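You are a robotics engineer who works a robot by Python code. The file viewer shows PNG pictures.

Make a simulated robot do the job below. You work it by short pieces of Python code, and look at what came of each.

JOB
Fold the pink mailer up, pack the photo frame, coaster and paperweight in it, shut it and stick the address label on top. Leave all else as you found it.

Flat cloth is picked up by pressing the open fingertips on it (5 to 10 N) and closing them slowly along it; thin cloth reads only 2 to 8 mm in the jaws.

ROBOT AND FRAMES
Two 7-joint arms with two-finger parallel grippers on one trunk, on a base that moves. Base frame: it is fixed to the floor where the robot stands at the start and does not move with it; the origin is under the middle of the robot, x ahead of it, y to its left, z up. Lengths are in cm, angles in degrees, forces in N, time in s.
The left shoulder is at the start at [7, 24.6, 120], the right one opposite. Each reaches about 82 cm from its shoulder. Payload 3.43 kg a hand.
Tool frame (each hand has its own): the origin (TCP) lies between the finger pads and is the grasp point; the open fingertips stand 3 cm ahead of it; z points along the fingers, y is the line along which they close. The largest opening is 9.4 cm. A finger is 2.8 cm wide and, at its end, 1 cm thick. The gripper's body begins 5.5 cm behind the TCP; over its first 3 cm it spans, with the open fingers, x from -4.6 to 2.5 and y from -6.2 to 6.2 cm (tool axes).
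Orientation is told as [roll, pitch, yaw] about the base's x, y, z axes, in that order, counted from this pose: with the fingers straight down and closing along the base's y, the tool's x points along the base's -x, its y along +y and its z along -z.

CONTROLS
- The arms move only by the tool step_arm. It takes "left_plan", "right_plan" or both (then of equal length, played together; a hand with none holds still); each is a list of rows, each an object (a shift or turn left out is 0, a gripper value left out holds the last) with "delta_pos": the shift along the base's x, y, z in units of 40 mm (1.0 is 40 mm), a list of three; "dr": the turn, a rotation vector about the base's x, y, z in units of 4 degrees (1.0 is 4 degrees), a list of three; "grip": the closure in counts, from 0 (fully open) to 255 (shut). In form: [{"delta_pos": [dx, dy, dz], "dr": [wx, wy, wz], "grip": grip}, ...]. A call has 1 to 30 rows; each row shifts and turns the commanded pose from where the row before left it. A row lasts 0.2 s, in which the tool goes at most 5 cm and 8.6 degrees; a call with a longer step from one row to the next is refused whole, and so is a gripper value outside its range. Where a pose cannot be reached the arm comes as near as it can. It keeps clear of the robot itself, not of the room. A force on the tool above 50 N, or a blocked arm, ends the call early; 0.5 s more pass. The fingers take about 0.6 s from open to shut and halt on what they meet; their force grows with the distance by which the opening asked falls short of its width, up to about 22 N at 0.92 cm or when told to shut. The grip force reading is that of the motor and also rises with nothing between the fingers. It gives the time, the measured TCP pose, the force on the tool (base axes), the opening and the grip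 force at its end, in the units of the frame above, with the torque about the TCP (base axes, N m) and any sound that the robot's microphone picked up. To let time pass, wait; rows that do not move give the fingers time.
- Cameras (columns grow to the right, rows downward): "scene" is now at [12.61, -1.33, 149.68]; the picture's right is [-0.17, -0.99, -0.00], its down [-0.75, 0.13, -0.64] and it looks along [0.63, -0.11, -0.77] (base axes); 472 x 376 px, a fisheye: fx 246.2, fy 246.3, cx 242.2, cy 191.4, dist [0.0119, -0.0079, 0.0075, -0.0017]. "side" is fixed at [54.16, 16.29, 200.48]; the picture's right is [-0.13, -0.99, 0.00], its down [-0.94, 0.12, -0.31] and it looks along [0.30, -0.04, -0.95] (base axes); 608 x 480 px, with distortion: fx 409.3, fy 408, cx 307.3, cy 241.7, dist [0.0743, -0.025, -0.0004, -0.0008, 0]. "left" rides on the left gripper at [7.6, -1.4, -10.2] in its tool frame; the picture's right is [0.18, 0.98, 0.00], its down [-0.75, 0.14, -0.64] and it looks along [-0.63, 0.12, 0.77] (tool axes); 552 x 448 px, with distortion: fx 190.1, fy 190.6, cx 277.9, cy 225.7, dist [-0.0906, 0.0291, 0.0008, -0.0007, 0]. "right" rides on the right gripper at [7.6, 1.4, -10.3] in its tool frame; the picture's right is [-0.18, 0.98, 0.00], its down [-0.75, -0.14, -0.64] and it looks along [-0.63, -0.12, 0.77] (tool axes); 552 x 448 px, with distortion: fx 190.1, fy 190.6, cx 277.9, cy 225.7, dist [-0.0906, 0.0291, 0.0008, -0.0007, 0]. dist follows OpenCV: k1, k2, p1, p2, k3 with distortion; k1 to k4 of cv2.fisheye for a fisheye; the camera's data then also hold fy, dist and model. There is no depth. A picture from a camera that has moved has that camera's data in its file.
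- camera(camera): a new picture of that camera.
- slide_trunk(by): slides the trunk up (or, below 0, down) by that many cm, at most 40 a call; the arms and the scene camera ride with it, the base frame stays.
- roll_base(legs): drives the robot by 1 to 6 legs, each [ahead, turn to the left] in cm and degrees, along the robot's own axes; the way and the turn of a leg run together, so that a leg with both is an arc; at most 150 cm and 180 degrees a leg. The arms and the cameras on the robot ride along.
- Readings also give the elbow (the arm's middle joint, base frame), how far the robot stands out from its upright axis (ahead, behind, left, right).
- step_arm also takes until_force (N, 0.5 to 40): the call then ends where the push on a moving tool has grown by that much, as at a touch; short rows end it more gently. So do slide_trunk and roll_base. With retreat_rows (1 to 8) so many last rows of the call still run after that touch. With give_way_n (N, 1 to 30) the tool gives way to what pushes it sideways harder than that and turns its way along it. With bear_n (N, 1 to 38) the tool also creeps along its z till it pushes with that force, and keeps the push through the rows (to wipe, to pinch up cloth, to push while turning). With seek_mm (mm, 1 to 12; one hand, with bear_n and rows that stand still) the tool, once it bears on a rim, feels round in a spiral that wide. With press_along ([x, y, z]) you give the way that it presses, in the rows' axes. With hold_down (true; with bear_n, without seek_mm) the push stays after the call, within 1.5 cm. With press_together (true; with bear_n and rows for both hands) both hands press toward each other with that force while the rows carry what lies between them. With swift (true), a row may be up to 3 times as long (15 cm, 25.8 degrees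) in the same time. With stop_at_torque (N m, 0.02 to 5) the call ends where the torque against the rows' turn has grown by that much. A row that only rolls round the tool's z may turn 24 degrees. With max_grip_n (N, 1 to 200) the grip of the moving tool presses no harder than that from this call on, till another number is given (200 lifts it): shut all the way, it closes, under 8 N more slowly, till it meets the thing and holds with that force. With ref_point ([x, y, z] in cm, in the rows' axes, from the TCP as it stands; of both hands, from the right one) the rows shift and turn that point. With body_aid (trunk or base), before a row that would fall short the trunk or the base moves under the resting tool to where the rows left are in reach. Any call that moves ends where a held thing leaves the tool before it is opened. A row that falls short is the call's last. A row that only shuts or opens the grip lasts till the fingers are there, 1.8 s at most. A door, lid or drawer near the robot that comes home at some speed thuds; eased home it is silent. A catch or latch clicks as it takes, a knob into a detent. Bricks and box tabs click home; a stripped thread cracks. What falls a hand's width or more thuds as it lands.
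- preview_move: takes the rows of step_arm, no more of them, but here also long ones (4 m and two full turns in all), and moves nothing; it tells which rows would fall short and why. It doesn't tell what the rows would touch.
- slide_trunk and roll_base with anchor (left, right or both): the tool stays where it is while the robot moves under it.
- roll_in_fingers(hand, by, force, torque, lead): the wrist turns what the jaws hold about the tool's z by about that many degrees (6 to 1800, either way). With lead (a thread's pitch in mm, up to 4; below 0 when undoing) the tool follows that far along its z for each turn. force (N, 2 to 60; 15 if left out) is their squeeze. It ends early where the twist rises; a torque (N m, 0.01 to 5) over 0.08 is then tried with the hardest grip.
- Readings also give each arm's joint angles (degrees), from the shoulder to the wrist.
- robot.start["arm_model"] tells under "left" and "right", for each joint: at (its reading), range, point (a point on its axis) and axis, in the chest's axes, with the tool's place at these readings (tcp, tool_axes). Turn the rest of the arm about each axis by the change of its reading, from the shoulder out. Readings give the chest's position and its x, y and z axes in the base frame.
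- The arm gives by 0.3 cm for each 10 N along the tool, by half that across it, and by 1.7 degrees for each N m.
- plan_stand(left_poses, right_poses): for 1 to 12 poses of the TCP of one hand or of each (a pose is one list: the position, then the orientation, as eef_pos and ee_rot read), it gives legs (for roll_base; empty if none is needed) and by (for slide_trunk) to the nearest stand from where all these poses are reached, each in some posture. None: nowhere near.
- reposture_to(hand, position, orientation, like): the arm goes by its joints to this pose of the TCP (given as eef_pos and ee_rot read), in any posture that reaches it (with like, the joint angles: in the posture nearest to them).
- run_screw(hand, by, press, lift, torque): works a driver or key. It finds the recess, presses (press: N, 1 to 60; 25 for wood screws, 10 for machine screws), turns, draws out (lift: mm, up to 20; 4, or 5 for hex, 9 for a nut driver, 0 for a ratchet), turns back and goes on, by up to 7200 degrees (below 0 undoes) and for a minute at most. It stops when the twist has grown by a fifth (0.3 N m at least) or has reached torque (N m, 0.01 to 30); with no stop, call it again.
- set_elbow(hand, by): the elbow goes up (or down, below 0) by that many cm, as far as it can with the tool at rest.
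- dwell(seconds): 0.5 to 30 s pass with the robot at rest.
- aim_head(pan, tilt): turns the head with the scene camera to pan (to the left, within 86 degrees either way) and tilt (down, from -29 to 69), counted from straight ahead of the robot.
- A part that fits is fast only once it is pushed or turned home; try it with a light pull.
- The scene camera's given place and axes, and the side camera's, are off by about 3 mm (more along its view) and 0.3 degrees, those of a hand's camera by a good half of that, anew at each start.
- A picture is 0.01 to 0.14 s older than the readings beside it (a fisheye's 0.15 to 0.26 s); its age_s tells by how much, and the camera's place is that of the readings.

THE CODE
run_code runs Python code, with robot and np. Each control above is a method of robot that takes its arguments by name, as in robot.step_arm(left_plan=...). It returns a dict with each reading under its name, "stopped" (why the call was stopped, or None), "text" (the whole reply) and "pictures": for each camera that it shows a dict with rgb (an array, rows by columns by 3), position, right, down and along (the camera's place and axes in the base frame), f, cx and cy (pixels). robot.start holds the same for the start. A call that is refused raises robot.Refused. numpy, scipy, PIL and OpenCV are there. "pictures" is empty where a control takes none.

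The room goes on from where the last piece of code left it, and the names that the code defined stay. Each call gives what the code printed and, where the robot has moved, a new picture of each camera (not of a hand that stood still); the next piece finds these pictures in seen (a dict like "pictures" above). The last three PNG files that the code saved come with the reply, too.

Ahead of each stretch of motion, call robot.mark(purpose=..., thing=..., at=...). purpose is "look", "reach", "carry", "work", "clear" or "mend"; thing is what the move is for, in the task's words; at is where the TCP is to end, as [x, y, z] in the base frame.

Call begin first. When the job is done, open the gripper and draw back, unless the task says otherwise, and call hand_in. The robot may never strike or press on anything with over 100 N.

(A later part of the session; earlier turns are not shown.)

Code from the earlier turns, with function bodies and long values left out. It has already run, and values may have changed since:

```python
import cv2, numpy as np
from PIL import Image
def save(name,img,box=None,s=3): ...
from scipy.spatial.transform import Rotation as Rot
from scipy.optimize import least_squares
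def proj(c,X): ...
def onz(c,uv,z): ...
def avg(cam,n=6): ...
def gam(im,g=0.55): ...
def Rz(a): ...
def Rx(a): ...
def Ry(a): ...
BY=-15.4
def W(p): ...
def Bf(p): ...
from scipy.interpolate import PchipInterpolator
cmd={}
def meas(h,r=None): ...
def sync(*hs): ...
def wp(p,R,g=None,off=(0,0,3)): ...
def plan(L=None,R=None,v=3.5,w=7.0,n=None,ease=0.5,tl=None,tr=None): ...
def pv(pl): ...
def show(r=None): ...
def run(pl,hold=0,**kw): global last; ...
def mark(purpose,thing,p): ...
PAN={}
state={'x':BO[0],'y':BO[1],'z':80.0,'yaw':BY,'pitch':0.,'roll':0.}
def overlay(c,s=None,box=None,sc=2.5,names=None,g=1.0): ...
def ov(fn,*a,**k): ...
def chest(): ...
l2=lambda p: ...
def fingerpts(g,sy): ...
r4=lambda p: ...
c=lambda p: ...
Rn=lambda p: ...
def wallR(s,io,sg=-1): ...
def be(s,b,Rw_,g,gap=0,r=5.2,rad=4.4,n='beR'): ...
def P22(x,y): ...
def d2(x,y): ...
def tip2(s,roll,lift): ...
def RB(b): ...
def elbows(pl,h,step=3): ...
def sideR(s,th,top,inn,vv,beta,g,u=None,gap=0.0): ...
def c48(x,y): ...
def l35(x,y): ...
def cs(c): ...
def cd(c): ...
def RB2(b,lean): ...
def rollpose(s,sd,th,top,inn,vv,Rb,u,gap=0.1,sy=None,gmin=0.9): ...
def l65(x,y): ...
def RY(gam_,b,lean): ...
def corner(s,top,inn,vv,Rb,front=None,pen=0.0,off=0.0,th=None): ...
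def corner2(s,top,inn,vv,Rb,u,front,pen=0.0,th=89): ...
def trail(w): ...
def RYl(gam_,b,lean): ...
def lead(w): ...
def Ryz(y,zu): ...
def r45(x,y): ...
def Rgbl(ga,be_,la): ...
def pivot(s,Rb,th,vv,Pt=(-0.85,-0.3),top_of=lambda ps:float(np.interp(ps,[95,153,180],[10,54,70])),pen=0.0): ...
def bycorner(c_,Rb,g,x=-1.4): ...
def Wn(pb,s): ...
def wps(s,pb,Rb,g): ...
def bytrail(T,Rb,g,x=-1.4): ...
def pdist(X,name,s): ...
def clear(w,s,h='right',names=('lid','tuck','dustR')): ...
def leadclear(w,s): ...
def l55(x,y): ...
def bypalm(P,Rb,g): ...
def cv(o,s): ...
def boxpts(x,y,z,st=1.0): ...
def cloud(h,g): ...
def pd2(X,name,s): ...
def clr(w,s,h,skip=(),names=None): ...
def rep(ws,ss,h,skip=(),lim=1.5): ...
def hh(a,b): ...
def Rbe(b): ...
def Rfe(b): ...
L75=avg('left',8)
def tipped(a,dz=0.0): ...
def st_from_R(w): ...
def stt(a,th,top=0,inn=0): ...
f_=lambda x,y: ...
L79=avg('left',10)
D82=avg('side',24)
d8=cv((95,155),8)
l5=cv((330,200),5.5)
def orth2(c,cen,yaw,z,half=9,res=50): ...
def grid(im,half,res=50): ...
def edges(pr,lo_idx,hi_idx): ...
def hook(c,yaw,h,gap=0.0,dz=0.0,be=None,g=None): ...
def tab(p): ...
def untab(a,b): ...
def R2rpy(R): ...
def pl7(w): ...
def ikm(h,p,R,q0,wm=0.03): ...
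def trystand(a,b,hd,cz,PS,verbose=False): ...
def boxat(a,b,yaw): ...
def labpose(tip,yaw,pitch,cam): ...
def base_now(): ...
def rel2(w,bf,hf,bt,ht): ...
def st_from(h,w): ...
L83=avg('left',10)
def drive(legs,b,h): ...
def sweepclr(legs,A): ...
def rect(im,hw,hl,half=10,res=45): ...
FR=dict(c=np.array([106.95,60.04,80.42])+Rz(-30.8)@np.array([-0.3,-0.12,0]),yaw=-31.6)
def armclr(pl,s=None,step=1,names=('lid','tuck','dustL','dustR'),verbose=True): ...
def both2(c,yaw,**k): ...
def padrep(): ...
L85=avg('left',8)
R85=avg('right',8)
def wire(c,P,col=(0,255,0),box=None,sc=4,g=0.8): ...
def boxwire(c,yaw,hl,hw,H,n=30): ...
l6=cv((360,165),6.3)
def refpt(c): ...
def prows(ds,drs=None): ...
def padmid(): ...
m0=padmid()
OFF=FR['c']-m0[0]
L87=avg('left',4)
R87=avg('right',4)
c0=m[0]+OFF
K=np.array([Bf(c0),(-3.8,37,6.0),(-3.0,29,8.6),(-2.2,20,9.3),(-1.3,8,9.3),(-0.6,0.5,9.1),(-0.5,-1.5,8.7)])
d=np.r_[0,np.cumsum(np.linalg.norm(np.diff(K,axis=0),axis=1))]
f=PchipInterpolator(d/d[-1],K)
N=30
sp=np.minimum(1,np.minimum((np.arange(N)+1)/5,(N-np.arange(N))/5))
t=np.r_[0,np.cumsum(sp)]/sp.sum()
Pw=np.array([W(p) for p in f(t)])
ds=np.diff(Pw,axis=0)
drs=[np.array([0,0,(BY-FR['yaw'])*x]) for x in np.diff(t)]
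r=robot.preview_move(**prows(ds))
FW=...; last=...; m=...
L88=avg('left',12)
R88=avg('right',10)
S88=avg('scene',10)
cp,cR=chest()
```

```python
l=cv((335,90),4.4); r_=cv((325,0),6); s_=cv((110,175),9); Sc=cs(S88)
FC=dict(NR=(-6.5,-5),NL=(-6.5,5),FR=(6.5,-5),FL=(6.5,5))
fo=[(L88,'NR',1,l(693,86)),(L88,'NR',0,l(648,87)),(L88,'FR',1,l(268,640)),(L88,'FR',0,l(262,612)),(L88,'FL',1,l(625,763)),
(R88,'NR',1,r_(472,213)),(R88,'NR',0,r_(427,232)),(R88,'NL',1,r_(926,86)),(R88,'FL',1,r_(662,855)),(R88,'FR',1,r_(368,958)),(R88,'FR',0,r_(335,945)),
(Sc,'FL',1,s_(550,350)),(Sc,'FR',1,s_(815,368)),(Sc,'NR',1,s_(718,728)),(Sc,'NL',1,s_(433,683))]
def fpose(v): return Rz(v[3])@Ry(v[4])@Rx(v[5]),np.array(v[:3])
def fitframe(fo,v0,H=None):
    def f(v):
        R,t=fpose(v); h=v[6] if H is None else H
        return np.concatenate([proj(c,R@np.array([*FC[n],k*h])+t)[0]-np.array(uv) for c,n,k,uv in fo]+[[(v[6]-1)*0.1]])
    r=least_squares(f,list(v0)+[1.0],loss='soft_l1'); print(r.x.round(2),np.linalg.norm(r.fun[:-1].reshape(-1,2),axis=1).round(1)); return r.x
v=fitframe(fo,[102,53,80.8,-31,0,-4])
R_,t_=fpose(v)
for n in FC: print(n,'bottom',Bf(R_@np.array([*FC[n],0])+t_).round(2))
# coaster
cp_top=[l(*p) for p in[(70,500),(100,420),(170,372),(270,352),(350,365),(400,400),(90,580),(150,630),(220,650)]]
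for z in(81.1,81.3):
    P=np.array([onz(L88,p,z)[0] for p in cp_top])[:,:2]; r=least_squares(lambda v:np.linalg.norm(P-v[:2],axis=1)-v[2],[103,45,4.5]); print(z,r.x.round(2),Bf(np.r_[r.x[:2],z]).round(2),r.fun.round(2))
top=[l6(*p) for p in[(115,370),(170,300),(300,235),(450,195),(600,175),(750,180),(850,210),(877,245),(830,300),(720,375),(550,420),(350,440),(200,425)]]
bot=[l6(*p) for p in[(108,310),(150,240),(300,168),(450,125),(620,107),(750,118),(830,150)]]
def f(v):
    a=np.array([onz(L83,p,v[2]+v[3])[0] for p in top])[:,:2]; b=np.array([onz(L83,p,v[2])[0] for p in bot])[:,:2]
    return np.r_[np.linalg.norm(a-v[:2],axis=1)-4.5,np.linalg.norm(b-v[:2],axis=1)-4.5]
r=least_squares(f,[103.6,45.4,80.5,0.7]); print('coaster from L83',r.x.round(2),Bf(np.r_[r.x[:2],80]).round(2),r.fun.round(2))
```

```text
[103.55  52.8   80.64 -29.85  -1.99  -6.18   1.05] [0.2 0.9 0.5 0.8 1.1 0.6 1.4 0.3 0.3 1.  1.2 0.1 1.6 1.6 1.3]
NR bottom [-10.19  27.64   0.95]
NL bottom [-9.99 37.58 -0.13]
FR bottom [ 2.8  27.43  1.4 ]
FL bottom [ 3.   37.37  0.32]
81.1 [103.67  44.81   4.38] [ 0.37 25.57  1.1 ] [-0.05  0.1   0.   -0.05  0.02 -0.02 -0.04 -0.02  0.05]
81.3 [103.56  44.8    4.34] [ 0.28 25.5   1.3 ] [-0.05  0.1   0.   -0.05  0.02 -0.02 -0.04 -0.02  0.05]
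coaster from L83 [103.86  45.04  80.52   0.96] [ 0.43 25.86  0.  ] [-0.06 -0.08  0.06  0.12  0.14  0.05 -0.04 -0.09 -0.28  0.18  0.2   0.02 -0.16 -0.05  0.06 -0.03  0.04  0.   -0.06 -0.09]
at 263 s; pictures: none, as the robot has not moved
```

```python
l8=cv((400,270),8); l44=cv((130,40),4.4); r44=cv((160,40),4.4)
o1=[('D',D82,'FL',1,d8(350,300)),('D',D82,'FR',1,d8(574,395)),('D',D82,'NR',1,d8(404,680)),('D',D82,'NL',1,d8(170,583)),
('L',L79,'NR',1,l5(1015,303)),('L',L79,'FR',1,l5(518,338)),('L',L79,'NL',1,l5(1083,360)),('L',L79,'NR',0,l5(1015,273)),('L',L79,'FR',0,l5(518,315)),
('L',L75,'FR',0,l8(345,627)),('L',L75,'FR',1,l8(367,664)),('L',L75,'NR',0,l8(1085,506)),('L',L75,'NR',1,l8(1165,568)),
('L',L83,'FR',0,l6(770,401)),('L',L83,'FR',1,l6(788,456)),
('L',L85,'NR',1,l44(224,177)),('L',L85,'NL',1,l44(777,313)),('L',L85,'NL',0,l44(788,310)),('L',L85,'FL',1,l44(625,918)),('L',L85,'FR',1,l44(283,772)),
('R',R85,'NR',1,r44(378,316)),('R',R85,'NL',1,r44(972,181)),('R',R85,'FL',1,r44(900,793)),('R',R85,'FR',1,r44(537,922))]
o2=[({id(L88):'L',id(R88):'R'}.get(id(c),'S'),c,n,k,uv) for c,n,k,uv in fo]
def pert(c,e):
    M=np.c_[c['right'],c['down'],c['along']]; M2=M@Rot.from_rotvec(np.radians(e[3:])).as_matrix()
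    return dict(c,position=np.array(c['position'])+M@e[:3],right=M2[:,0],down=M2[:,1],along=M2[:,2])
def ba(v):
    E=dict(zip('LRDS',v[:24].reshape(4,6))); x,y,z,yw,H,hl,hw=v[24:31]; R2,t2=fpose(v[31:37]); res=[]
    P=lambda n,k:np.array([np.sign(FC[n][0])*hl,np.sign(FC[n][1])*hw,k*H])
    for cam,c,n,k,uv in o1: res.append((proj(pert(c,E[cam]),Rz(yw)@P(n,k)+[x,y,z])[0]-uv)/0.7)
    for cam,c,n,k,uv in o2: res.append((proj(pert(c,E[cam]),R2@P(n,k)+t2)[0]-uv)/0.7)
    res.append([((R2@P('NL',0)+t2)[2]-z)/0.03])
    for cam in 'LRDS': res.append(E[cam]/(np.array([.18,.18,.3,.2,.2,.2])*(1 if cam in'LR' else 1.8)))
    return np.concatenate(res)
r=least_squares(ba,np.r_[np.zeros(24),107,60,80.4,-31.4,1,6.5,5,v[:6]],loss='soft_l1'); V=r.x
C=np.sqrt(np.diag(np.linalg.inv(r.jac.T@r.jac)))
print(V[:24].reshape(4,6).round(2)); print('x y floor yaw H hl hw',V[24:31].round(2),C[24:31].round(2)); print('now',V[31:37].round(2),C[31:37].round(2))
print(np.linalg.norm(r.fun[:2*(len(o1)+len(o2))].reshape(-1,2),axis=1).round(1))
R_,t_=fpose(V[31:37])
for n in FC: print(n,'bottom',Bf(R_@np.array([*FC[n],0])+t_).round(2))
CE=dict(zip('LRDS',V[:24].reshape(4,6)))
```

```text
[[-0.03  0.01 -0.53 -0.06  0.11  0.06]
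 [ 0.34  0.17 -0.46  0.09  0.08 -0.17]
 [ 0.06  0.01  0.06 -0.02  0.25  0.06]
 [-0.09  0.06 -0.3  -0.14 -0.07  0.32]]
x y floor yaw H hl hw [106.74  60.14  80.64 -31.38   0.97   6.41   4.94] [0.1  0.16 0.13 0.17 0.05 0.02 0.03]
now [103.25  52.95  81.42 -29.96  -2.31  -5.95] [0.1  0.16 0.15 0.27 0.44 0.5 ]
[0.1 0.3 0.4 0.4 3.  2.  0.7 0.9 1.  0.7 1.5 0.8 3.1 0.3 0.7 0.5 1.3 0.7 1.3 0.3 1.2 0.7 0.8 1.4 1.3 1.3 0.5 1.9 0.8 0.8 1.8 0.3 0.2 0.1 0.6 1.  1.5 0.9 1. ]
NR bottom [-10.54  27.64   1.67]
NL bottom [-10.32  37.58   0.63]
FR bottom [ 2.44 27.4   2.2 ]
FL bottom [ 2.67 37.34  1.16]
at 263 s; pictures: none, as the robot has not moved
```

```python
ZF=0.58; FY=-30.0; U0=-6.3
RF=Rz(FY-BY)   # frame axes in box axes
E0=Bf(R_@np.array([-2.36,-5,0])+t_); Lb=Bf(R_@np.array([-2.36,5,0])+t_); print(E0,Lb)
def F2B(du,dv,z): return np.array([Lb[0],Lb[1],0])+RF@np.array([du,dv,z])   # origin: frame's left bottom edge, in line with the finger
def byP(Pb,be,g,Rf=None):
    Rb=(RF if Rf is None else Rf)@Rgbl(0,be,0); Rw_=Rz(BY)@Rb
    return (W(Pb)-Rw_@np.array([0,-g/2,3]),Rw_,g)
def scoop(phi,d,be,g,back=0.2):
    f,b=np.radians([phi,be]); E=np.array([back-np.sin(f)-10*np.cos(f),ZF+10*np.sin(f)]); P=E-d*np.array([-np.sin(b),np.cos(b)])
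    return byP(F2B(0,P[0],P[1]),be,g)
PRE=byP(F2B(0,-10.9,ZF+0.15+np.sin(np.radians(43))),43,3.8)
def Lback(gap,dz=0):
    Rb=RF@Rgbl(0,-6,0); Rw_=Rz(BY)@Rb
    return (W(F2B(0.8,0.1+gap,ZF+0.15+0.21+dz))-Rw_@np.array([0,-1,3]),Rw_,0.0)
pL,RL=cmd['left']; pR,RR=cmd['right']
Lw=[(pL+Rz(BY)@np.array([-0.3,3.0,0.3]),RL,2.5),wp((-3.5,29,10),RF@Rgbl(0,-14,0),1.0),Lback(1.4,4.5),Lback(0.55,1.3),Lback(0.55,0.1)]
Rw=[(pR+Rz(BY)@np.array([-0.2,0.2,0.5]),RR,3.4),wp((-4.5,16.5,11.0),RF@Rgbl(0,29,0),3.6),byP(F2B(0,-14.0,5.8),41,3.8),byP(F2B(0,-11.6,2.6),43,3.8),(PRE[0]+[0,0,0.15],PRE[1],3.8)]
pl=plan(L=Lw,R=Rw,v=2.8,w=5,tl=[0.14,0.42,0.68,0.87,1],tr=[0.14,0.42,0.68,0.87,1],ease=0.4)
print(len(pl['left']),[round(hh(a,b),1) for a,b in zip(pl['left'],pl['right'])])
rep(pl['right'],state,'right',lim=2.2); armclr({'right':pl['right']},step=4,names=('lid','tuck','dustL','dustR','front','outL'))
SC=[scoop(7,0.55,43,3.7),scoop(14,1.1,45,3.2),scoop(22,1.6,47,2.6),scoop(31,2.0,49,1.9),scoop(40,2.2,50,1.3)]
rep(SC,state,'right',lim=3); print([round(hh(Lback(0.1),w),1) for w in SC])
pv(pl)
```

```text
[-6.41 27.56  1.84] [-6.18 37.51  0.8 ]
20 [np.float64(0.4), np.float64(0.9), np.float64(1.6), np.float64(2.6), np.float64(3.8), np.float64(5.1), np.float64(6.3), np.float64(7.4), np.float64(8.6), np.float64(9.9), np.float64(11.0), np.float64(11.2), np.float64(10.9), np.float64(9.9), np.float64(9.0), np.float64(8.2), np.float64(7.8), np.float64(7.5), np.float64(7.3), np.float64(7.2)]
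  tip [-1.9  9.9 10.3] g 3.4 {}
  tip [-1.9  9.9 10.5] g 3.4 {}
  tip [-2.  10.  10.7] g 3.4 {}
  tip [-2.1 10.1 10.8] g 3.4 {}
  tip [-2.2 10.4 10.8] g 3.4 {}
  tip [-2.5 11.3 10.9] g 3.5 {}
  tip [-3.1 12.7 10.9] g 3.5 {}
  tip [-3.7 14.4 10.9] g 3.5 {}
  tip [-4.4 16.1 11. ] g 3.6 {}
  tip [-5.  18.  10.8] g 3.6 {}
  tip [-5.6 20.3  9.9] g 3.7 {}
  tip [-6.1 22.6  8.6] g 3.7 {}
  tip [-6.4 24.4  7.4] g 3.8 {}
  tip [-6.4 25.5  6.4] g 3.8 {}
  tip [-6.4 26.3  5.4] g 3.8 {}
  tip [-6.4 26.9  4.4] g 3.8 {}
  tip [-6.4 27.4  3.8] g 3.8 {'F:table': 1.8}
  tip [-6.4 27.7  3.4] g 3.8 {'F:table': 1.4}
  tip [-6.4 27.9  3. ] g 3.8 {'F:table': 1.1}
  tip [-6.4 28.   2.9] g 3.8 {'F:table': 0.9}
   r [113.  52.  64. 122. -61. -71. 104.] e0.0 elbow [ -8. -28.  39.] wrist [-2.  4. 31.] lid 3.4
   r [113.  53.  64. 122. -61. -70. 104.] e0.0 elbow [ -8. -28.  39.] wrist [-2.  4. 32.] lid 3.8
   r [108.  50.  67. 124. -71. -56. 107.] e0.0 elbow [ -7. -27.  38.] wrist [-5.  6. 30.] lid 5.8
   r [ 97.  39.  69. 119. -95. -39. 117.] e0.0 elbow [ -5. -22.  35.] wrist [-7. 10. 24.] lid 7.3
   r [  90.   34.   69.  113. -106.  -34.  120.] e0.0 elbow [ -4. -19.  31.] wrist [-7. 12. 20.] lid 6.7
   r [  88.   33.   69.  111. -107.  -33.  121.] e0.0 elbow [ -4. -18.  31.] wrist [-7. 13. 19.] lid 6.1
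  tip [-6.3 29.4  2.7] g 3.7 {'F:table': 0.7}
  tip [-6.3 29.7  3.4] g 3.2 {'F:table': 1.5}
  tip [-6.3 30.1  4.2] g 2.6 {'F:table': 2.5}
  tip [-6.3 30.8  5.1] g 1.9 {}
  tip [-6.3 31.5  6.1] g 1.3 {}
[np.float64(5.9), np.float64(5.6), np.float64(5.0), np.float64(4.2), np.float64(3.3)]
preview(19 rows): every row is in reach
at 263 s; pictures: scene, side
```

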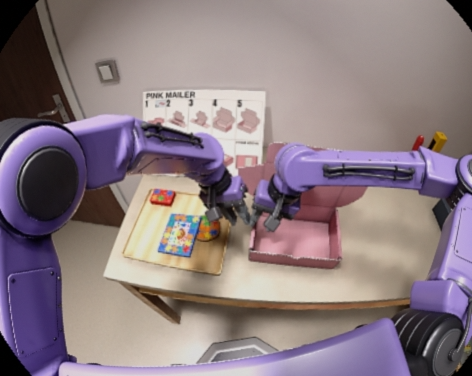

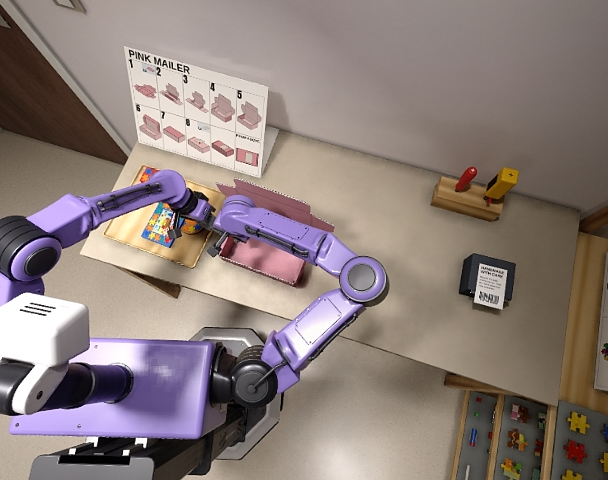

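```python
mark('mend','photo frame',Rw[-1][0]); run(pl,hold=1)
def B2F(p): return (Bf(p)-np.array([Lb[0],Lb[1],0]))@RF
def srep():
    p,R=meas('right'); g=last['right_gripper_width']; print('R pad tip',B2F(p+R@np.array([0,-g/2,3])).round(2),'heel',B2F(p+R@np.array([0,-g/2-1,3])).round(2),'upper',B2F(p+R@np.array([0,g/2,3])).round(2))
    p,R=meas('left'); print('L face',B2F(p+R@np.array([0,-1,3])).round(2))
srep()
L89=avg('left',6); R89=avg('right',8)
FW=boxwire(np.zeros(3),0,6.45,4.97,1.0)@R_.T+t_
Image.fromarray(wire(pert(L89,CE['L']),FW,box=(100,60,370,280),sc=4.4)).save('a.png'); Image.fromarray(wire(pert(R89,CE['R']),FW,box=(170,60,440,280),sc=4.4,g=1.0)).save('b.png')
```

```text
t 267.1 stopped: None []
  l tip [-5.27 38.89  0.94] z [-0.   -0.1  -0.99] x [-1.    0.02  0.  ] F [ 0.68 -0.2   0.2 ] T [ 0.01 -0.02 -0.02] w 0.0 gf 17.7 dev 0.27 0.2 q [132.  -5.   6.  98.  19. -41. -10.]
  r tip [-6.37 28.03  2.88] z [ 0.02  0.68 -0.73] x [-1.    0.02  0.  ] F [ 0.28 -0.3  -0.4 ] T [-0.03  0.02  0.  ] w 3.83 gf 0.0 dev 0.05 0.2 q [  90.   32.   68.  112. -107.  -32.  122.]
  >> left joints allow a turn about the tool's z of: [220.0, -80.0]
  >> right joints allow a turn about the tool's z of: [60.0, -360.0]
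  >> the left upper arm leant on something, up to 19 N
  >> stops so far: 1
R pad tip [ -0.02 -10.87   1.57] heel [ -0.02 -11.61   0.89] upper [-0.01 -8.07  4.18]
L face [0.88 0.4  1.04]
at 267 s; pictures: scene, right, left, side, a.png, b.png
```

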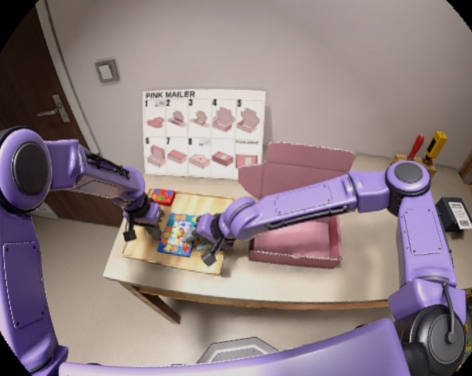

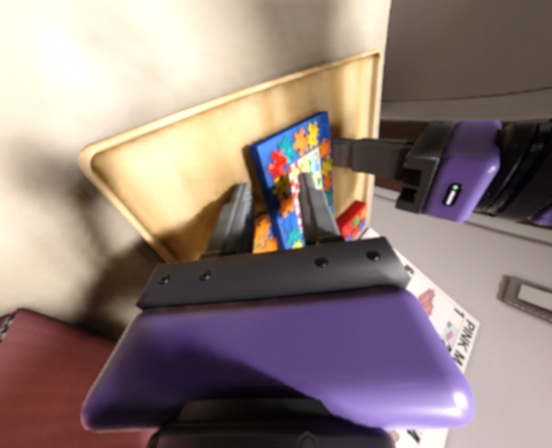

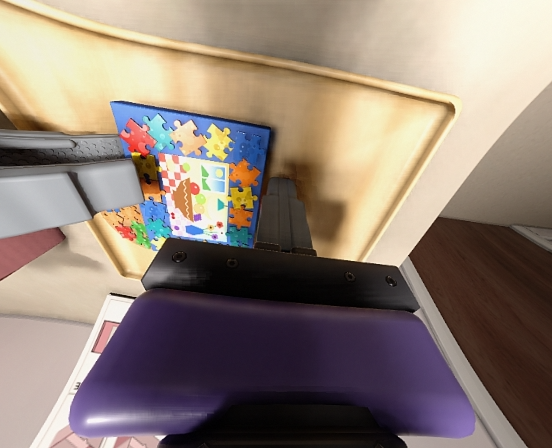

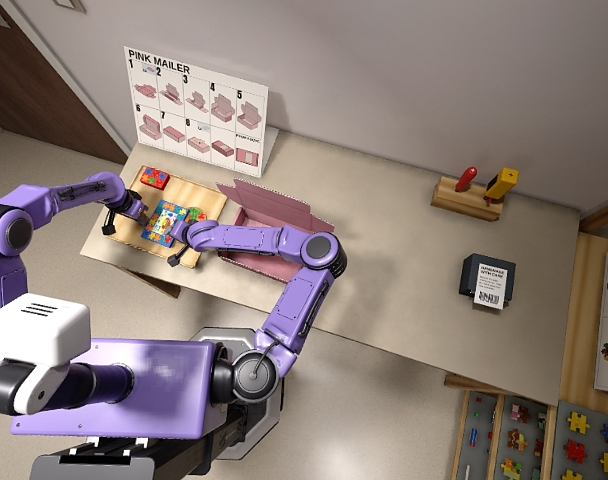

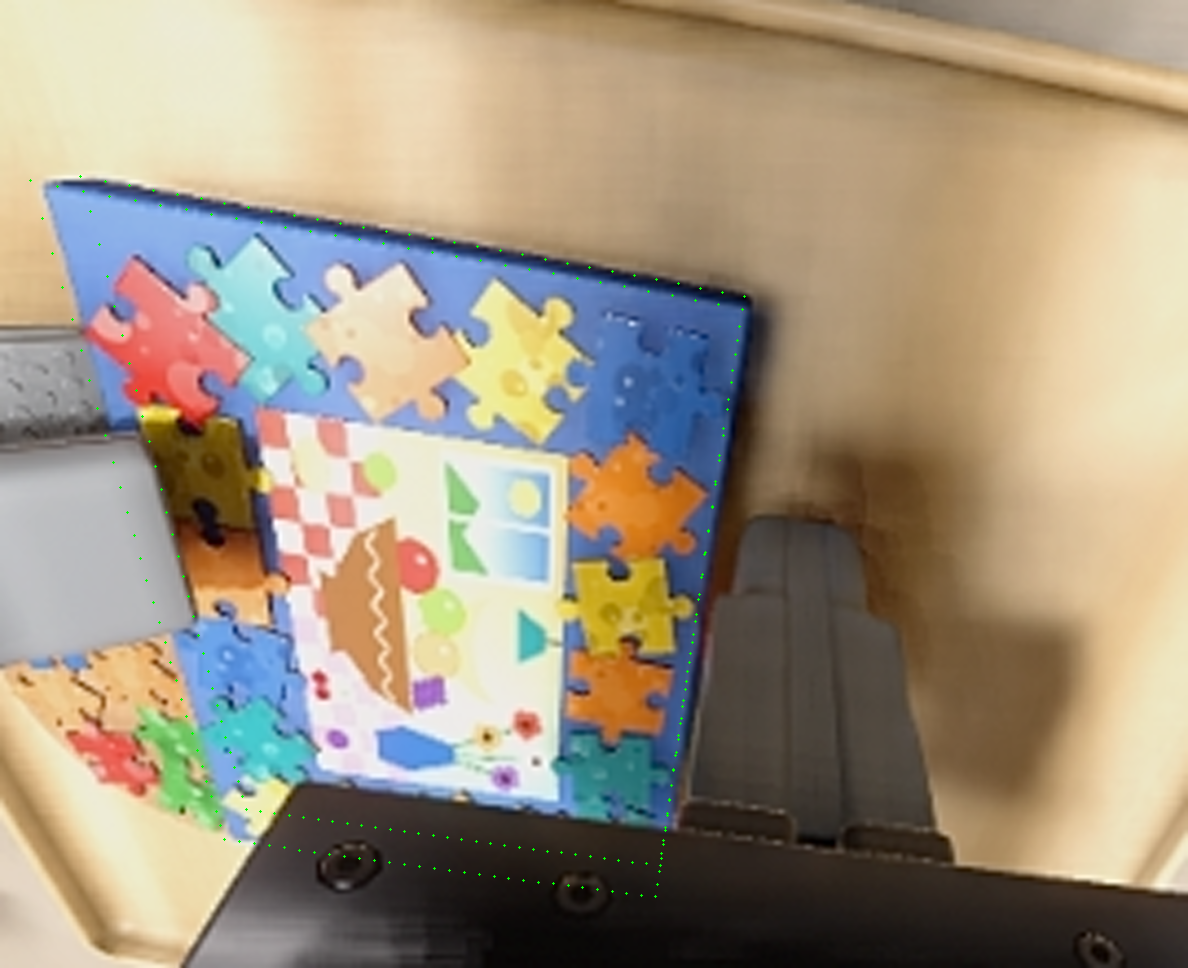

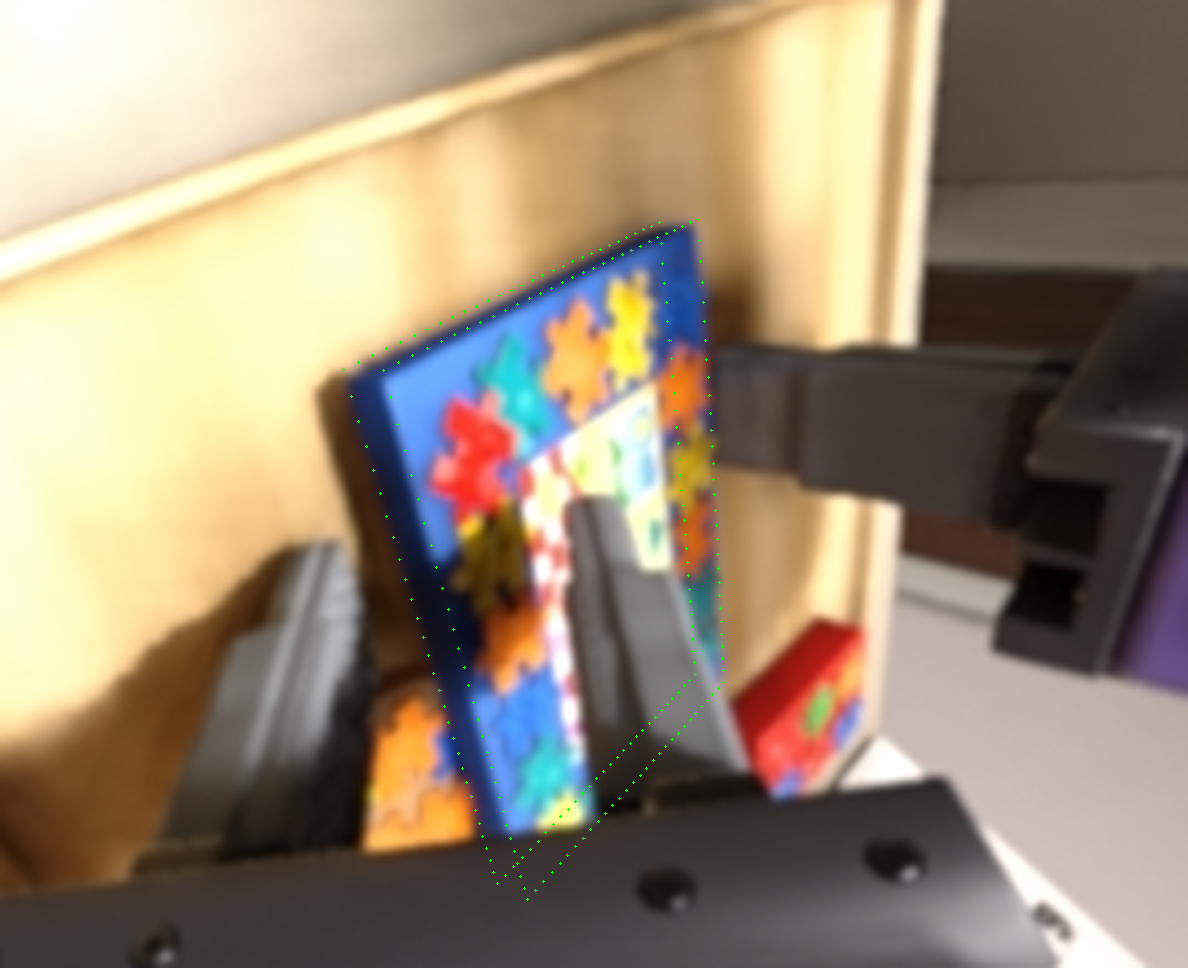

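```python
zt=ZF+0.03+np.sin(np.radians(43))
Rw=[byP(F2B(0,-10.55,zt),43,3.8),byP(F2B(0,-9.45,zt),43,3.8),scoop(11,0.95,44,3.5,0.3),scoop(16,1.3,45.5,3.1,0.3)]
Lt=Lback(0.35,0.05)
pl=plan(L=[Lt,Lt],R=Rw,n=10,tl=[0.3,1],tr=[0.2,0.55,0.8,1],ease=0.0)
mark('mend','photo frame',Rw[-1][0]); run(pl,hold=1,until_force=9); srep()
L90=avg('left',6); R90=avg('right',8)
save('a.png',gam(L90['rgb'],0.8),(60,60,370,280),3.8); save('b.png',R90['rgb'],(170,60,440,280),4.4)
```

```text
t 270.1 stopped: None []
  l tip [-5.51 38.87  0.89] z [-0.   -0.1  -0.99] x [-1.    0.02  0.  ] F [0.07 0.5  0.7 ] T [ 0.03 -0.03  0.02] w 0.0 gf 17.5 dev 0.17 0.2 q [132.  -5.   6.  98.  19. -41.  -9.]
  r tip [-6.29 30.07  3.48] z [ 0.01  0.71 -0.7 ] x [-1.    0.02  0.  ] F [-1.44 -0.91  0.3 ] T [-0.01  0.02  0.02] w 3.12 gf 0.1 dev 0.15 0.2 q [  89.   30.   69.  109. -109.  -30.  123.]
  >> left joints allow a turn about the tool's z of: [220.0, -70.0]
  >> right joints allow a turn about the tool's z of: [60.0, -360.0]
  >> stops so far: 1
R pad tip [ 0.02 -8.54  2.37] heel [ 0.02 -9.24  1.66] upper [ 0.03 -6.35  4.59]
L face [0.64 0.38 0.99]
at 270 s; pictures: scene, right, side, a.png, b.png
```

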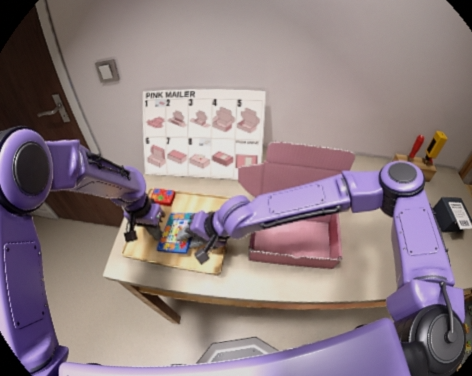

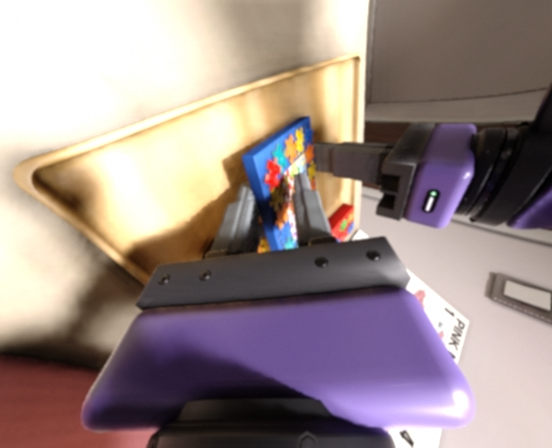

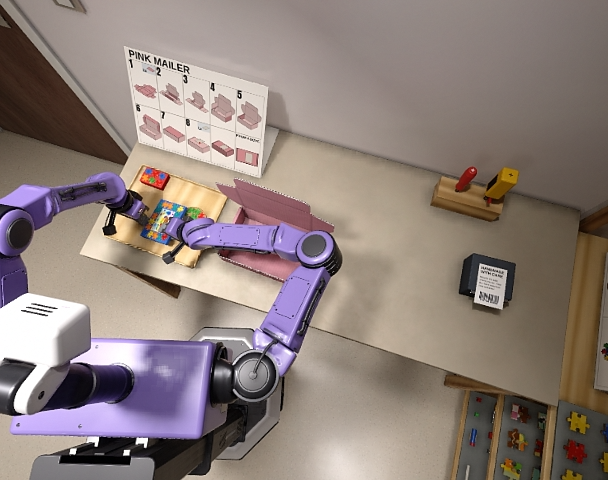

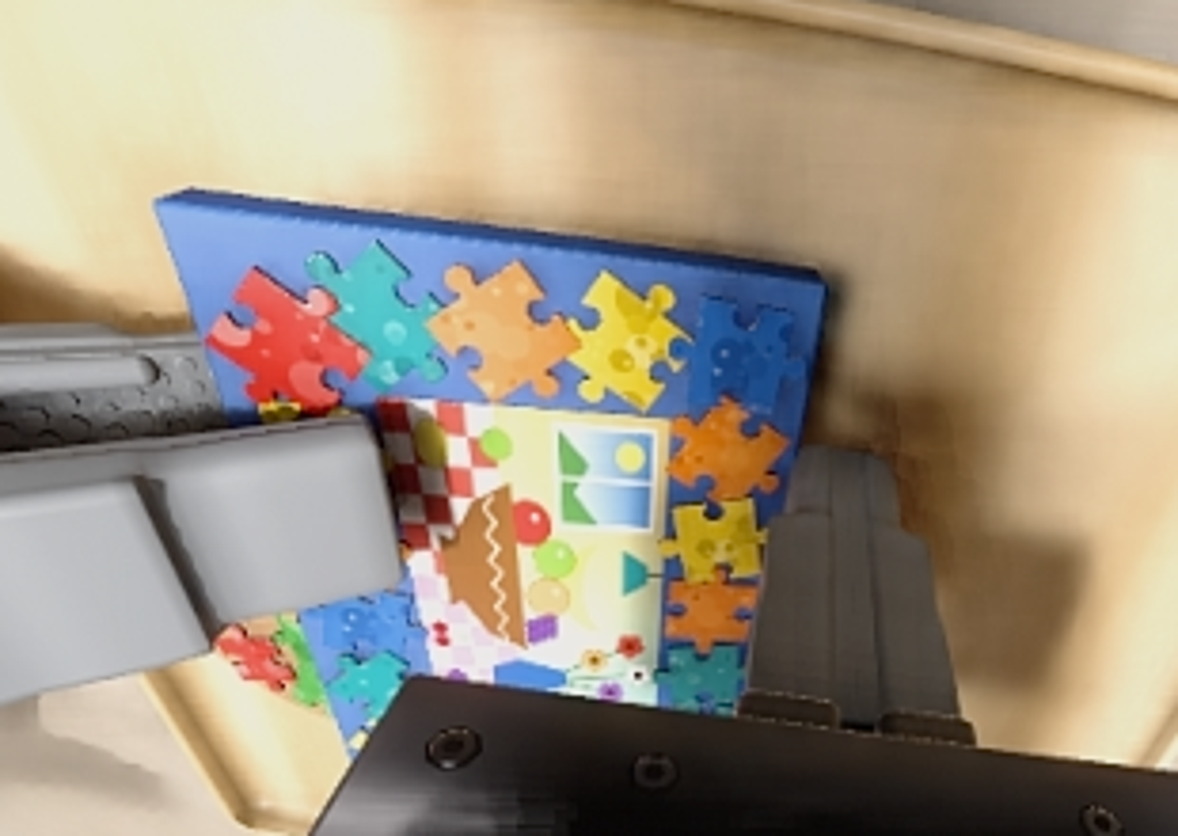

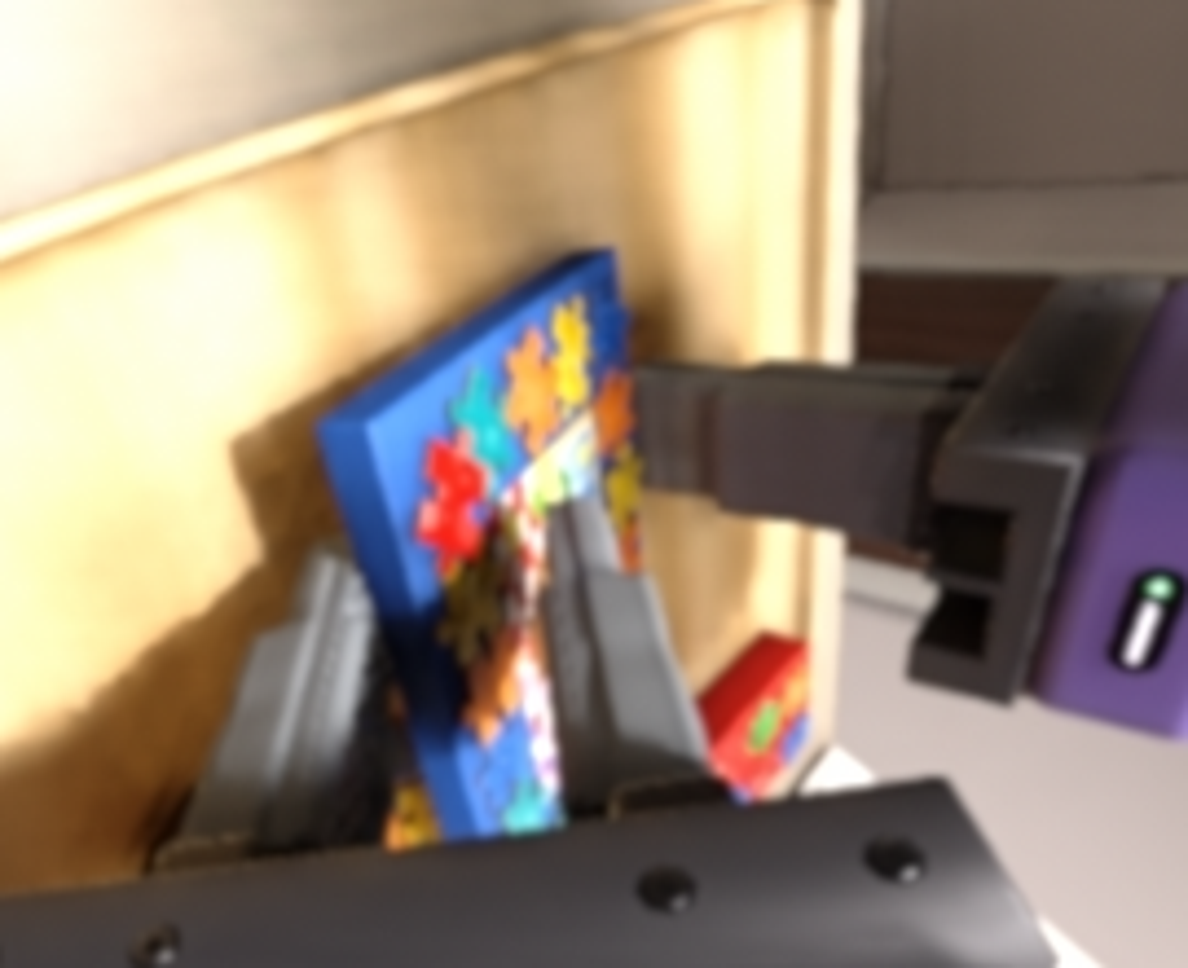

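```python
Rw=[scoop(23,1.7,47,2.7,0.35),scoop(31,2.1,49,2.1,0.35),scoop(39.5,2.5,50,1.5,0.35)]
wl=scoop(40,2.5,50,0.95,0.35)
pl=plan(R=Rw+[(wl[0],wl[1],0.0)],n=10,tr=[0.27,0.55,0.85,1],ease=0.0)
mark('mend','photo frame',wl[0]); run(pl,hold=4); srep()
L91=avg('left',6); R91=avg('right',8)
save('a.png',gam(L91['rgb'],0.8),(60,60,370,280),3.8); save('b.png',R91['rgb'],(170,60,440,280),4.4)
```

```text
t 273.0 stopped: None []
  l tip [-5.53 38.9   0.89] z [-0.   -0.1  -0.99] x [-1.    0.02  0.  ] F [ 0.58  2.26 -0.6 ] T [ 0.07 -0.02 -0.03] w 0.0 gf 17.7 dev 0.17 0.2 q [132.  -5.   6.  98.  19. -41.  -9.]
  r tip [-6.17 31.84  5.8 ] z [ 0.02  0.77 -0.64] x [-1.    0.02 -0.  ] F [-0.16 -2.6   2.2 ] T [ 0.1  -0.02 -0.01] w 1.16 gf 21.0 dev 0.13 0.1 q [  88.   30.   72.  109. -112.  -28.  124.]
  >> right joints allow a turn about the tool's z of: [60.0, -360.0]
  >> stops so far: 1
R pad tip [ 0.11 -6.03  5.36] heel [ 0.12 -6.68  4.59] upper [ 0.11 -5.29  6.25]
L face [0.63 0.41 0.99]
at 273 s; pictures: scene, right, side, a.png, b.png
```

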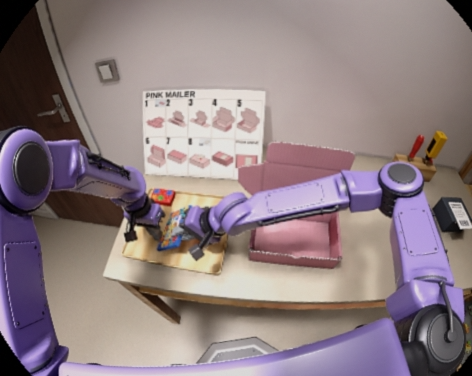

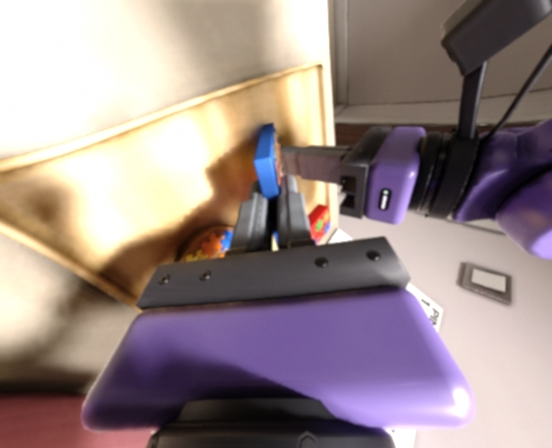

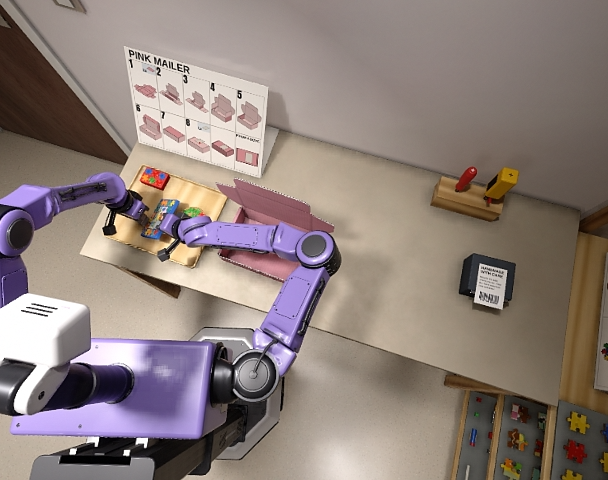

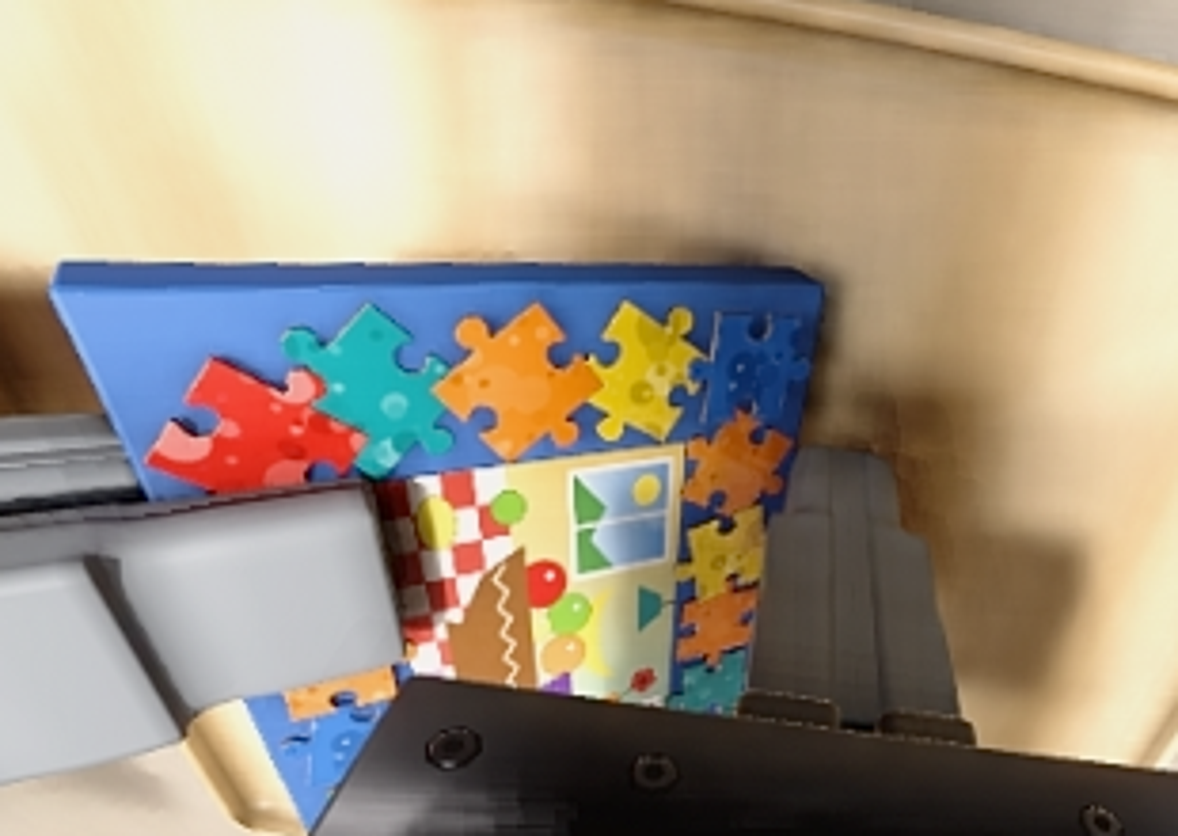

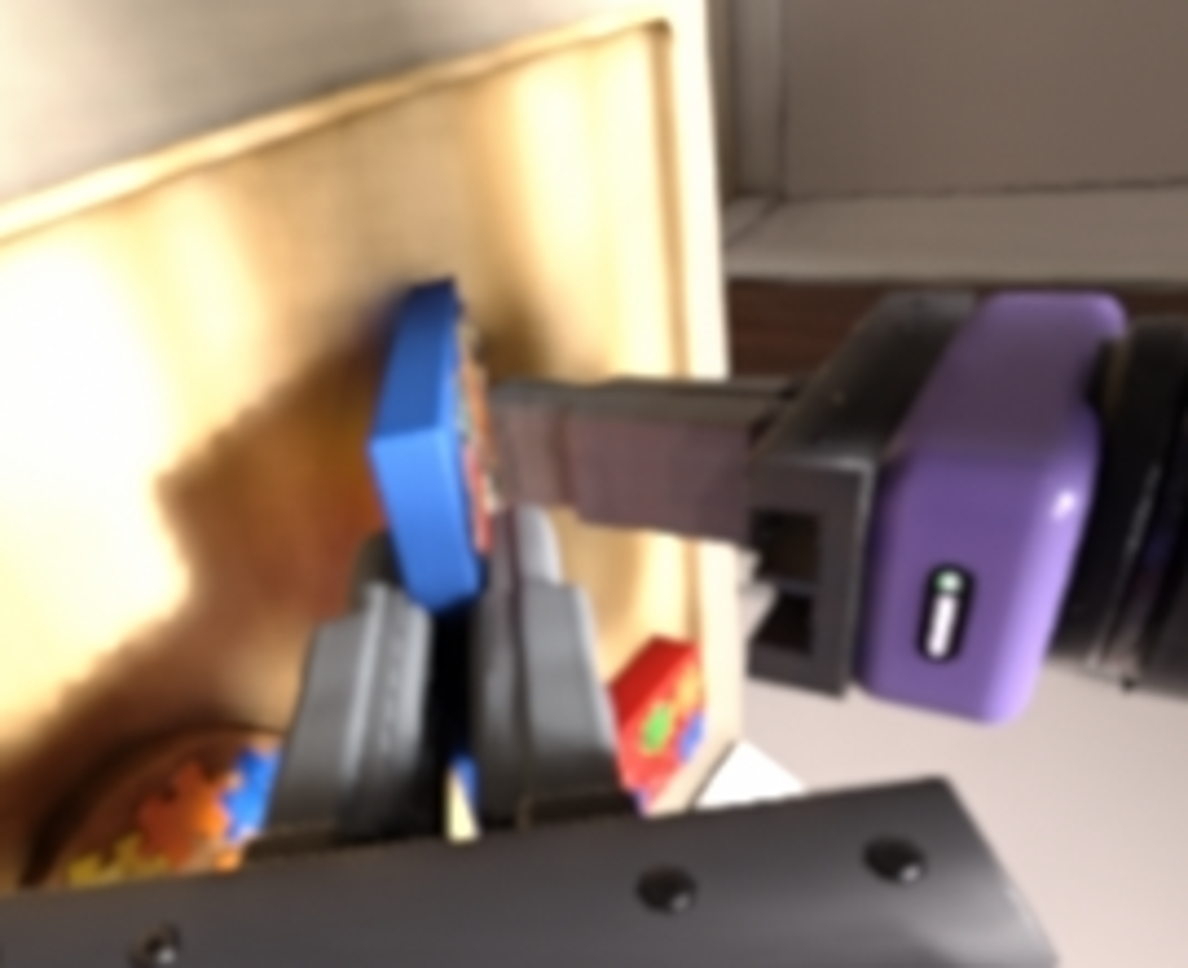

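```python
l=cv((60,60),3.8); r_=cv((170,60),4.4); Lc=pert(L91,CE['L']); Rc=pert(R91,CE['R'])
fo2=[(Lc,'NR',1,l(50,288)),(Lc,'NR',0,l(62,263)),(Lc,'NL',1,l(824,285)),(Lc,'NL',0,l(795,268)),(Rc,'NR',0,r_(372,437)),(Rc,'NR',1,r_(447,430)),(Rc,'NL',0,r_(412,286)),(Rc,'NL',1,r_(455,279))]
pR,RR=meas('right')
# frame coplanar with the jaws: unknown slide along x and z of the tool and a turn about y
def inhand(v):
    M=np.c_[[-1,0,0],[0,0,1],[0,1,0]].astype(float)   # frame x,y,z in tool axes
    Rm=Rot.from_rotvec([0,np.radians(v[2]),0]).as_matrix()@M; return Rm,np.array([v[0],-0.5,v[1]])
def f(v):
    Rm,tm=inhand(v); return np.concatenate([proj(c,RR@(Rm@np.array([FC[n][0]*.995,FC[n][1]*.995,k])+tm)+pR)[0]-uv for c,n,k,uv in fo2])
r=least_squares(f,[-2.3,5.5,0],loss='soft_l1'); print(r.x.round(2),np.linalg.norm(r.fun.reshape(-1,2),axis=1).round(1)); HV=r.x; Rm,tm=inhand(HV); print(np.linalg.det(Rm))
def frame_at(u,vL,z,phi,g=0.0):
    """tool pose that puts the middle of the frame's low edge at box (u,vL,z), tilted by phi"""
    Rf=Rz(BY)@Rx(-phi); tf=W((u,vL,z))-Rf@np.array([0,5,0]); Rt=Rf@Rm.T; return (tf-Rt@tm,Rt,g)
def fpts(w): return (boxwire(np.zeros(3),0,6.5,5,1.0,14)@Rm.T+tm)@w[1].T+w[0]
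print('low edge now',Bf(RR@(Rm@np.array([0,5,0])+tm)+pR))
Rw=[frame_at(-3.9,36.0,2.6,40),frame_at(-3.2,31,7.0,40),frame_at(-2.0,22,9.6,40),frame_at(-0.8,12,9.6,41),frame_at(-0.2,8.4,8.6,42),frame_at(0.1,8.0,6.5,42)]
CO=np.array([0.43,25.75])
Lw=[(cmd['left'][0]+Rz(BY)@np.array([0,0.8,0.3]),cmd['left'][1],0.0),wp((-5.2,39.5,4),Rgbl(0,-5,0),2),wp((-4.5,35,8.5),Rgbl(0,-2,0),7),wp((-3.5,28.5,9),Rgbl(0,0,0),9.4)]
pl=plan(L=Lw,R=Rw,v=2.4,tl=[0.1,0.35,0.7,1.0],ease=0.5)
print(len(pl['right']),[round(hh(a,b),1) for a,b in zip(pl['left'],pl['right'])])
print('frame-box',[round(min(pd2(fpts(w),n,state).min() for n in PAN),1) for w in pl['right']])
from scipy.spatial.distance import cdist
print('frame-L',[round(cdist(fpts(b),np.r_[cloud('left',a[2])[:,:3],fingerpts(a[2],1),fingerpts(a[2],-1)]@a[1].T+a[0]).min(),1) for a,b in zip(pl['left'],pl['right'])])
rep(pl['right'][::3],state,'right',lim=2.5); print(armclr({'right':pl['right']},step=3,verbose=False)); pv(pl)
```

```text
[-2.55  5.61  0.08] [0.6 0.6 0.3 0.  2.3 3.1 0.6 0.9]
1.0000000000000004
low edge now [-3.51 37.3   0.53]
16 [np.float64(4.3), np.float64(4.4), np.float64(5.2), np.float64(6.5), np.float64(8.4), np.float64(10.4), np.float64(12.7), np.float64(14.6), np.float64(16.2), np.float64(17.6), np.float64(18.6), np.float64(19.5), np.float64(20.1), np.float64(20.7), np.float64(20.2), np.float64(19.2)]
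frame-box [np.float64(15.1), np.float64(14.1), np.float64(12.9), np.float64(11.1), np.float64(9.1), np.float64(7.0), np.float64(4.8), np.float64(3.5), np.float64(3.0), np.float64(2.7), np.float64(2.4), np.float64(2.1), np.float64(1.7), np.float64(1.4), np.float64(1.2), np.float64(1.1)]
frame-L [np.float64(0.2), np.float64(1.3), np.float64(2.5), np.float64(3.8), np.float64(5.0), np.float64(6.3), np.float64(8.2), np.float64(10.1), np.float64(11.5), np.float64(12.4), np.float64(13.2), np.float64(14.2), np.float64(14.9), np.float64(15.6), np.float64(15.1), np.float64(14.2)]
  tip [-6.3 31.8  5.8] g 0.0 {}
  tip [-6.3 28.6  9.9] g 0.0 {}
  tip [-5.3 22.1 13.7] g 0.0 {}
  tip [-4.2 13.7 14.9] g 0.0 {}
  tip [-3.3  6.  14.9] g 0.0 {}
  tip [-2.5  2.7 12. ] g 0.0 {}
{'right': [5.4, 6.9, 6.6, 5.4, 4.6, 4.4]}
preview(15 rows): every row is in reach
at 273 s; pictures: scene, side
```

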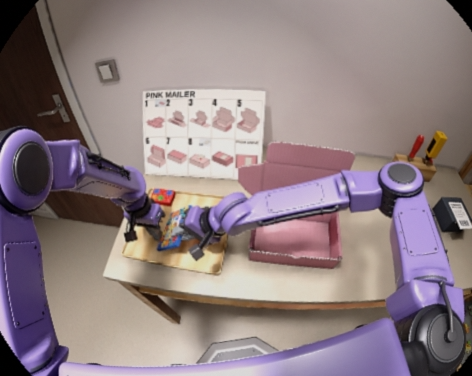

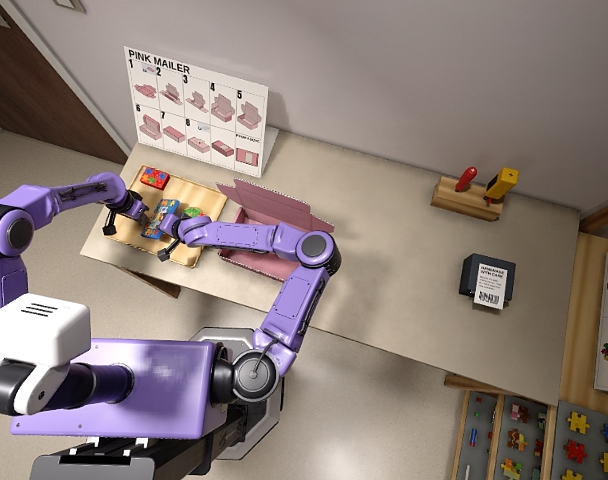

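```python
Lw=[(cmd['left'][0]+Rz(BY)@np.array([0,0.8,0.3]),cmd['left'][1],0.0),wp((-5.2,39.8,4),Rgbl(0,-5,0),2),wp((-5,40.5,9),Rgbl(6,-3,0),7),wp((-5,41,11.5),Rgbl(10,0,0),9.4)]
pl=plan(L=Lw,R=Rw,v=2.3,tl=[0.1,0.35,0.7,1.0],ease=0.5)
if pv(pl):
    mark('carry','photo frame',Rw[-1][0]); run(pl)
    R92=avg('right',6); S92=avg('scene',6); D92=avg('side',6); L92=avg('left',6)
    FW=fpts(meas('right')+(0,)); print('low edge',Bf(meas('right')[1]@(Rm@np.array([0,5,0])+tm)+meas('right')[0]))
    def ov2(fn,c,P,s,box,sc,g=1.0):
        im=overlay(c,s,box=box,sc=sc,g=g)
        for uv in proj(c,P):
            if np.isfinite(uv).all(): cv2.circle(im,(int((uv[0]-box[0]+.5)*sc),int((uv[1]-box[1]+.5)*sc)),2,(255,255,0),-1)
        Image.fromarray(im).save(fn)
    ov2('a.png',pert(R92,CE['R']),FW,state,(60,20,460,300),3); ov2('b.png',cs(S92),FW,state,(220,150,380,290),6.5); ov2('c.png',pert(L92,CE['L']),FW,state,(0,20,260,260),4)
```

```text
preview(15 rows): every row is in reach
t 276.6 stopped: None []
  l tip [-5.15 40.93 11.57] z [-0. -0. -1.] x [-0.98  0.18  0.  ] F [ 0.05 -0.09  0.6 ] T [-0.02  0.01  0.  ] w 9.37 gf 0.0 dev 0.17 0.3 q [146.  -7.   5. 100.  18. -54. -10.]
  r tip [-2.6   2.86 12.11] z [ 0.    0.74 -0.67] x [-1.    0.01  0.  ] F [-0.01  0.22 -1.  ] T [-0.01  0.02 -0.04] w 1.16 gf 20.7 dev 0.28 0.3 q [104.  92.  65. 133. -53. -50.  59.]
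  >> left joints allow a turn about the tool's z of: [220.0, -40.0]
  >> right joints allow a turn about the tool's z of: [110.0, -230.0]
  >> stops so far: 1
low edge [-0.04  8.15  6.63]
at 277 s; pictures: scene, right, left, side, a.png, b.png, c.png
```

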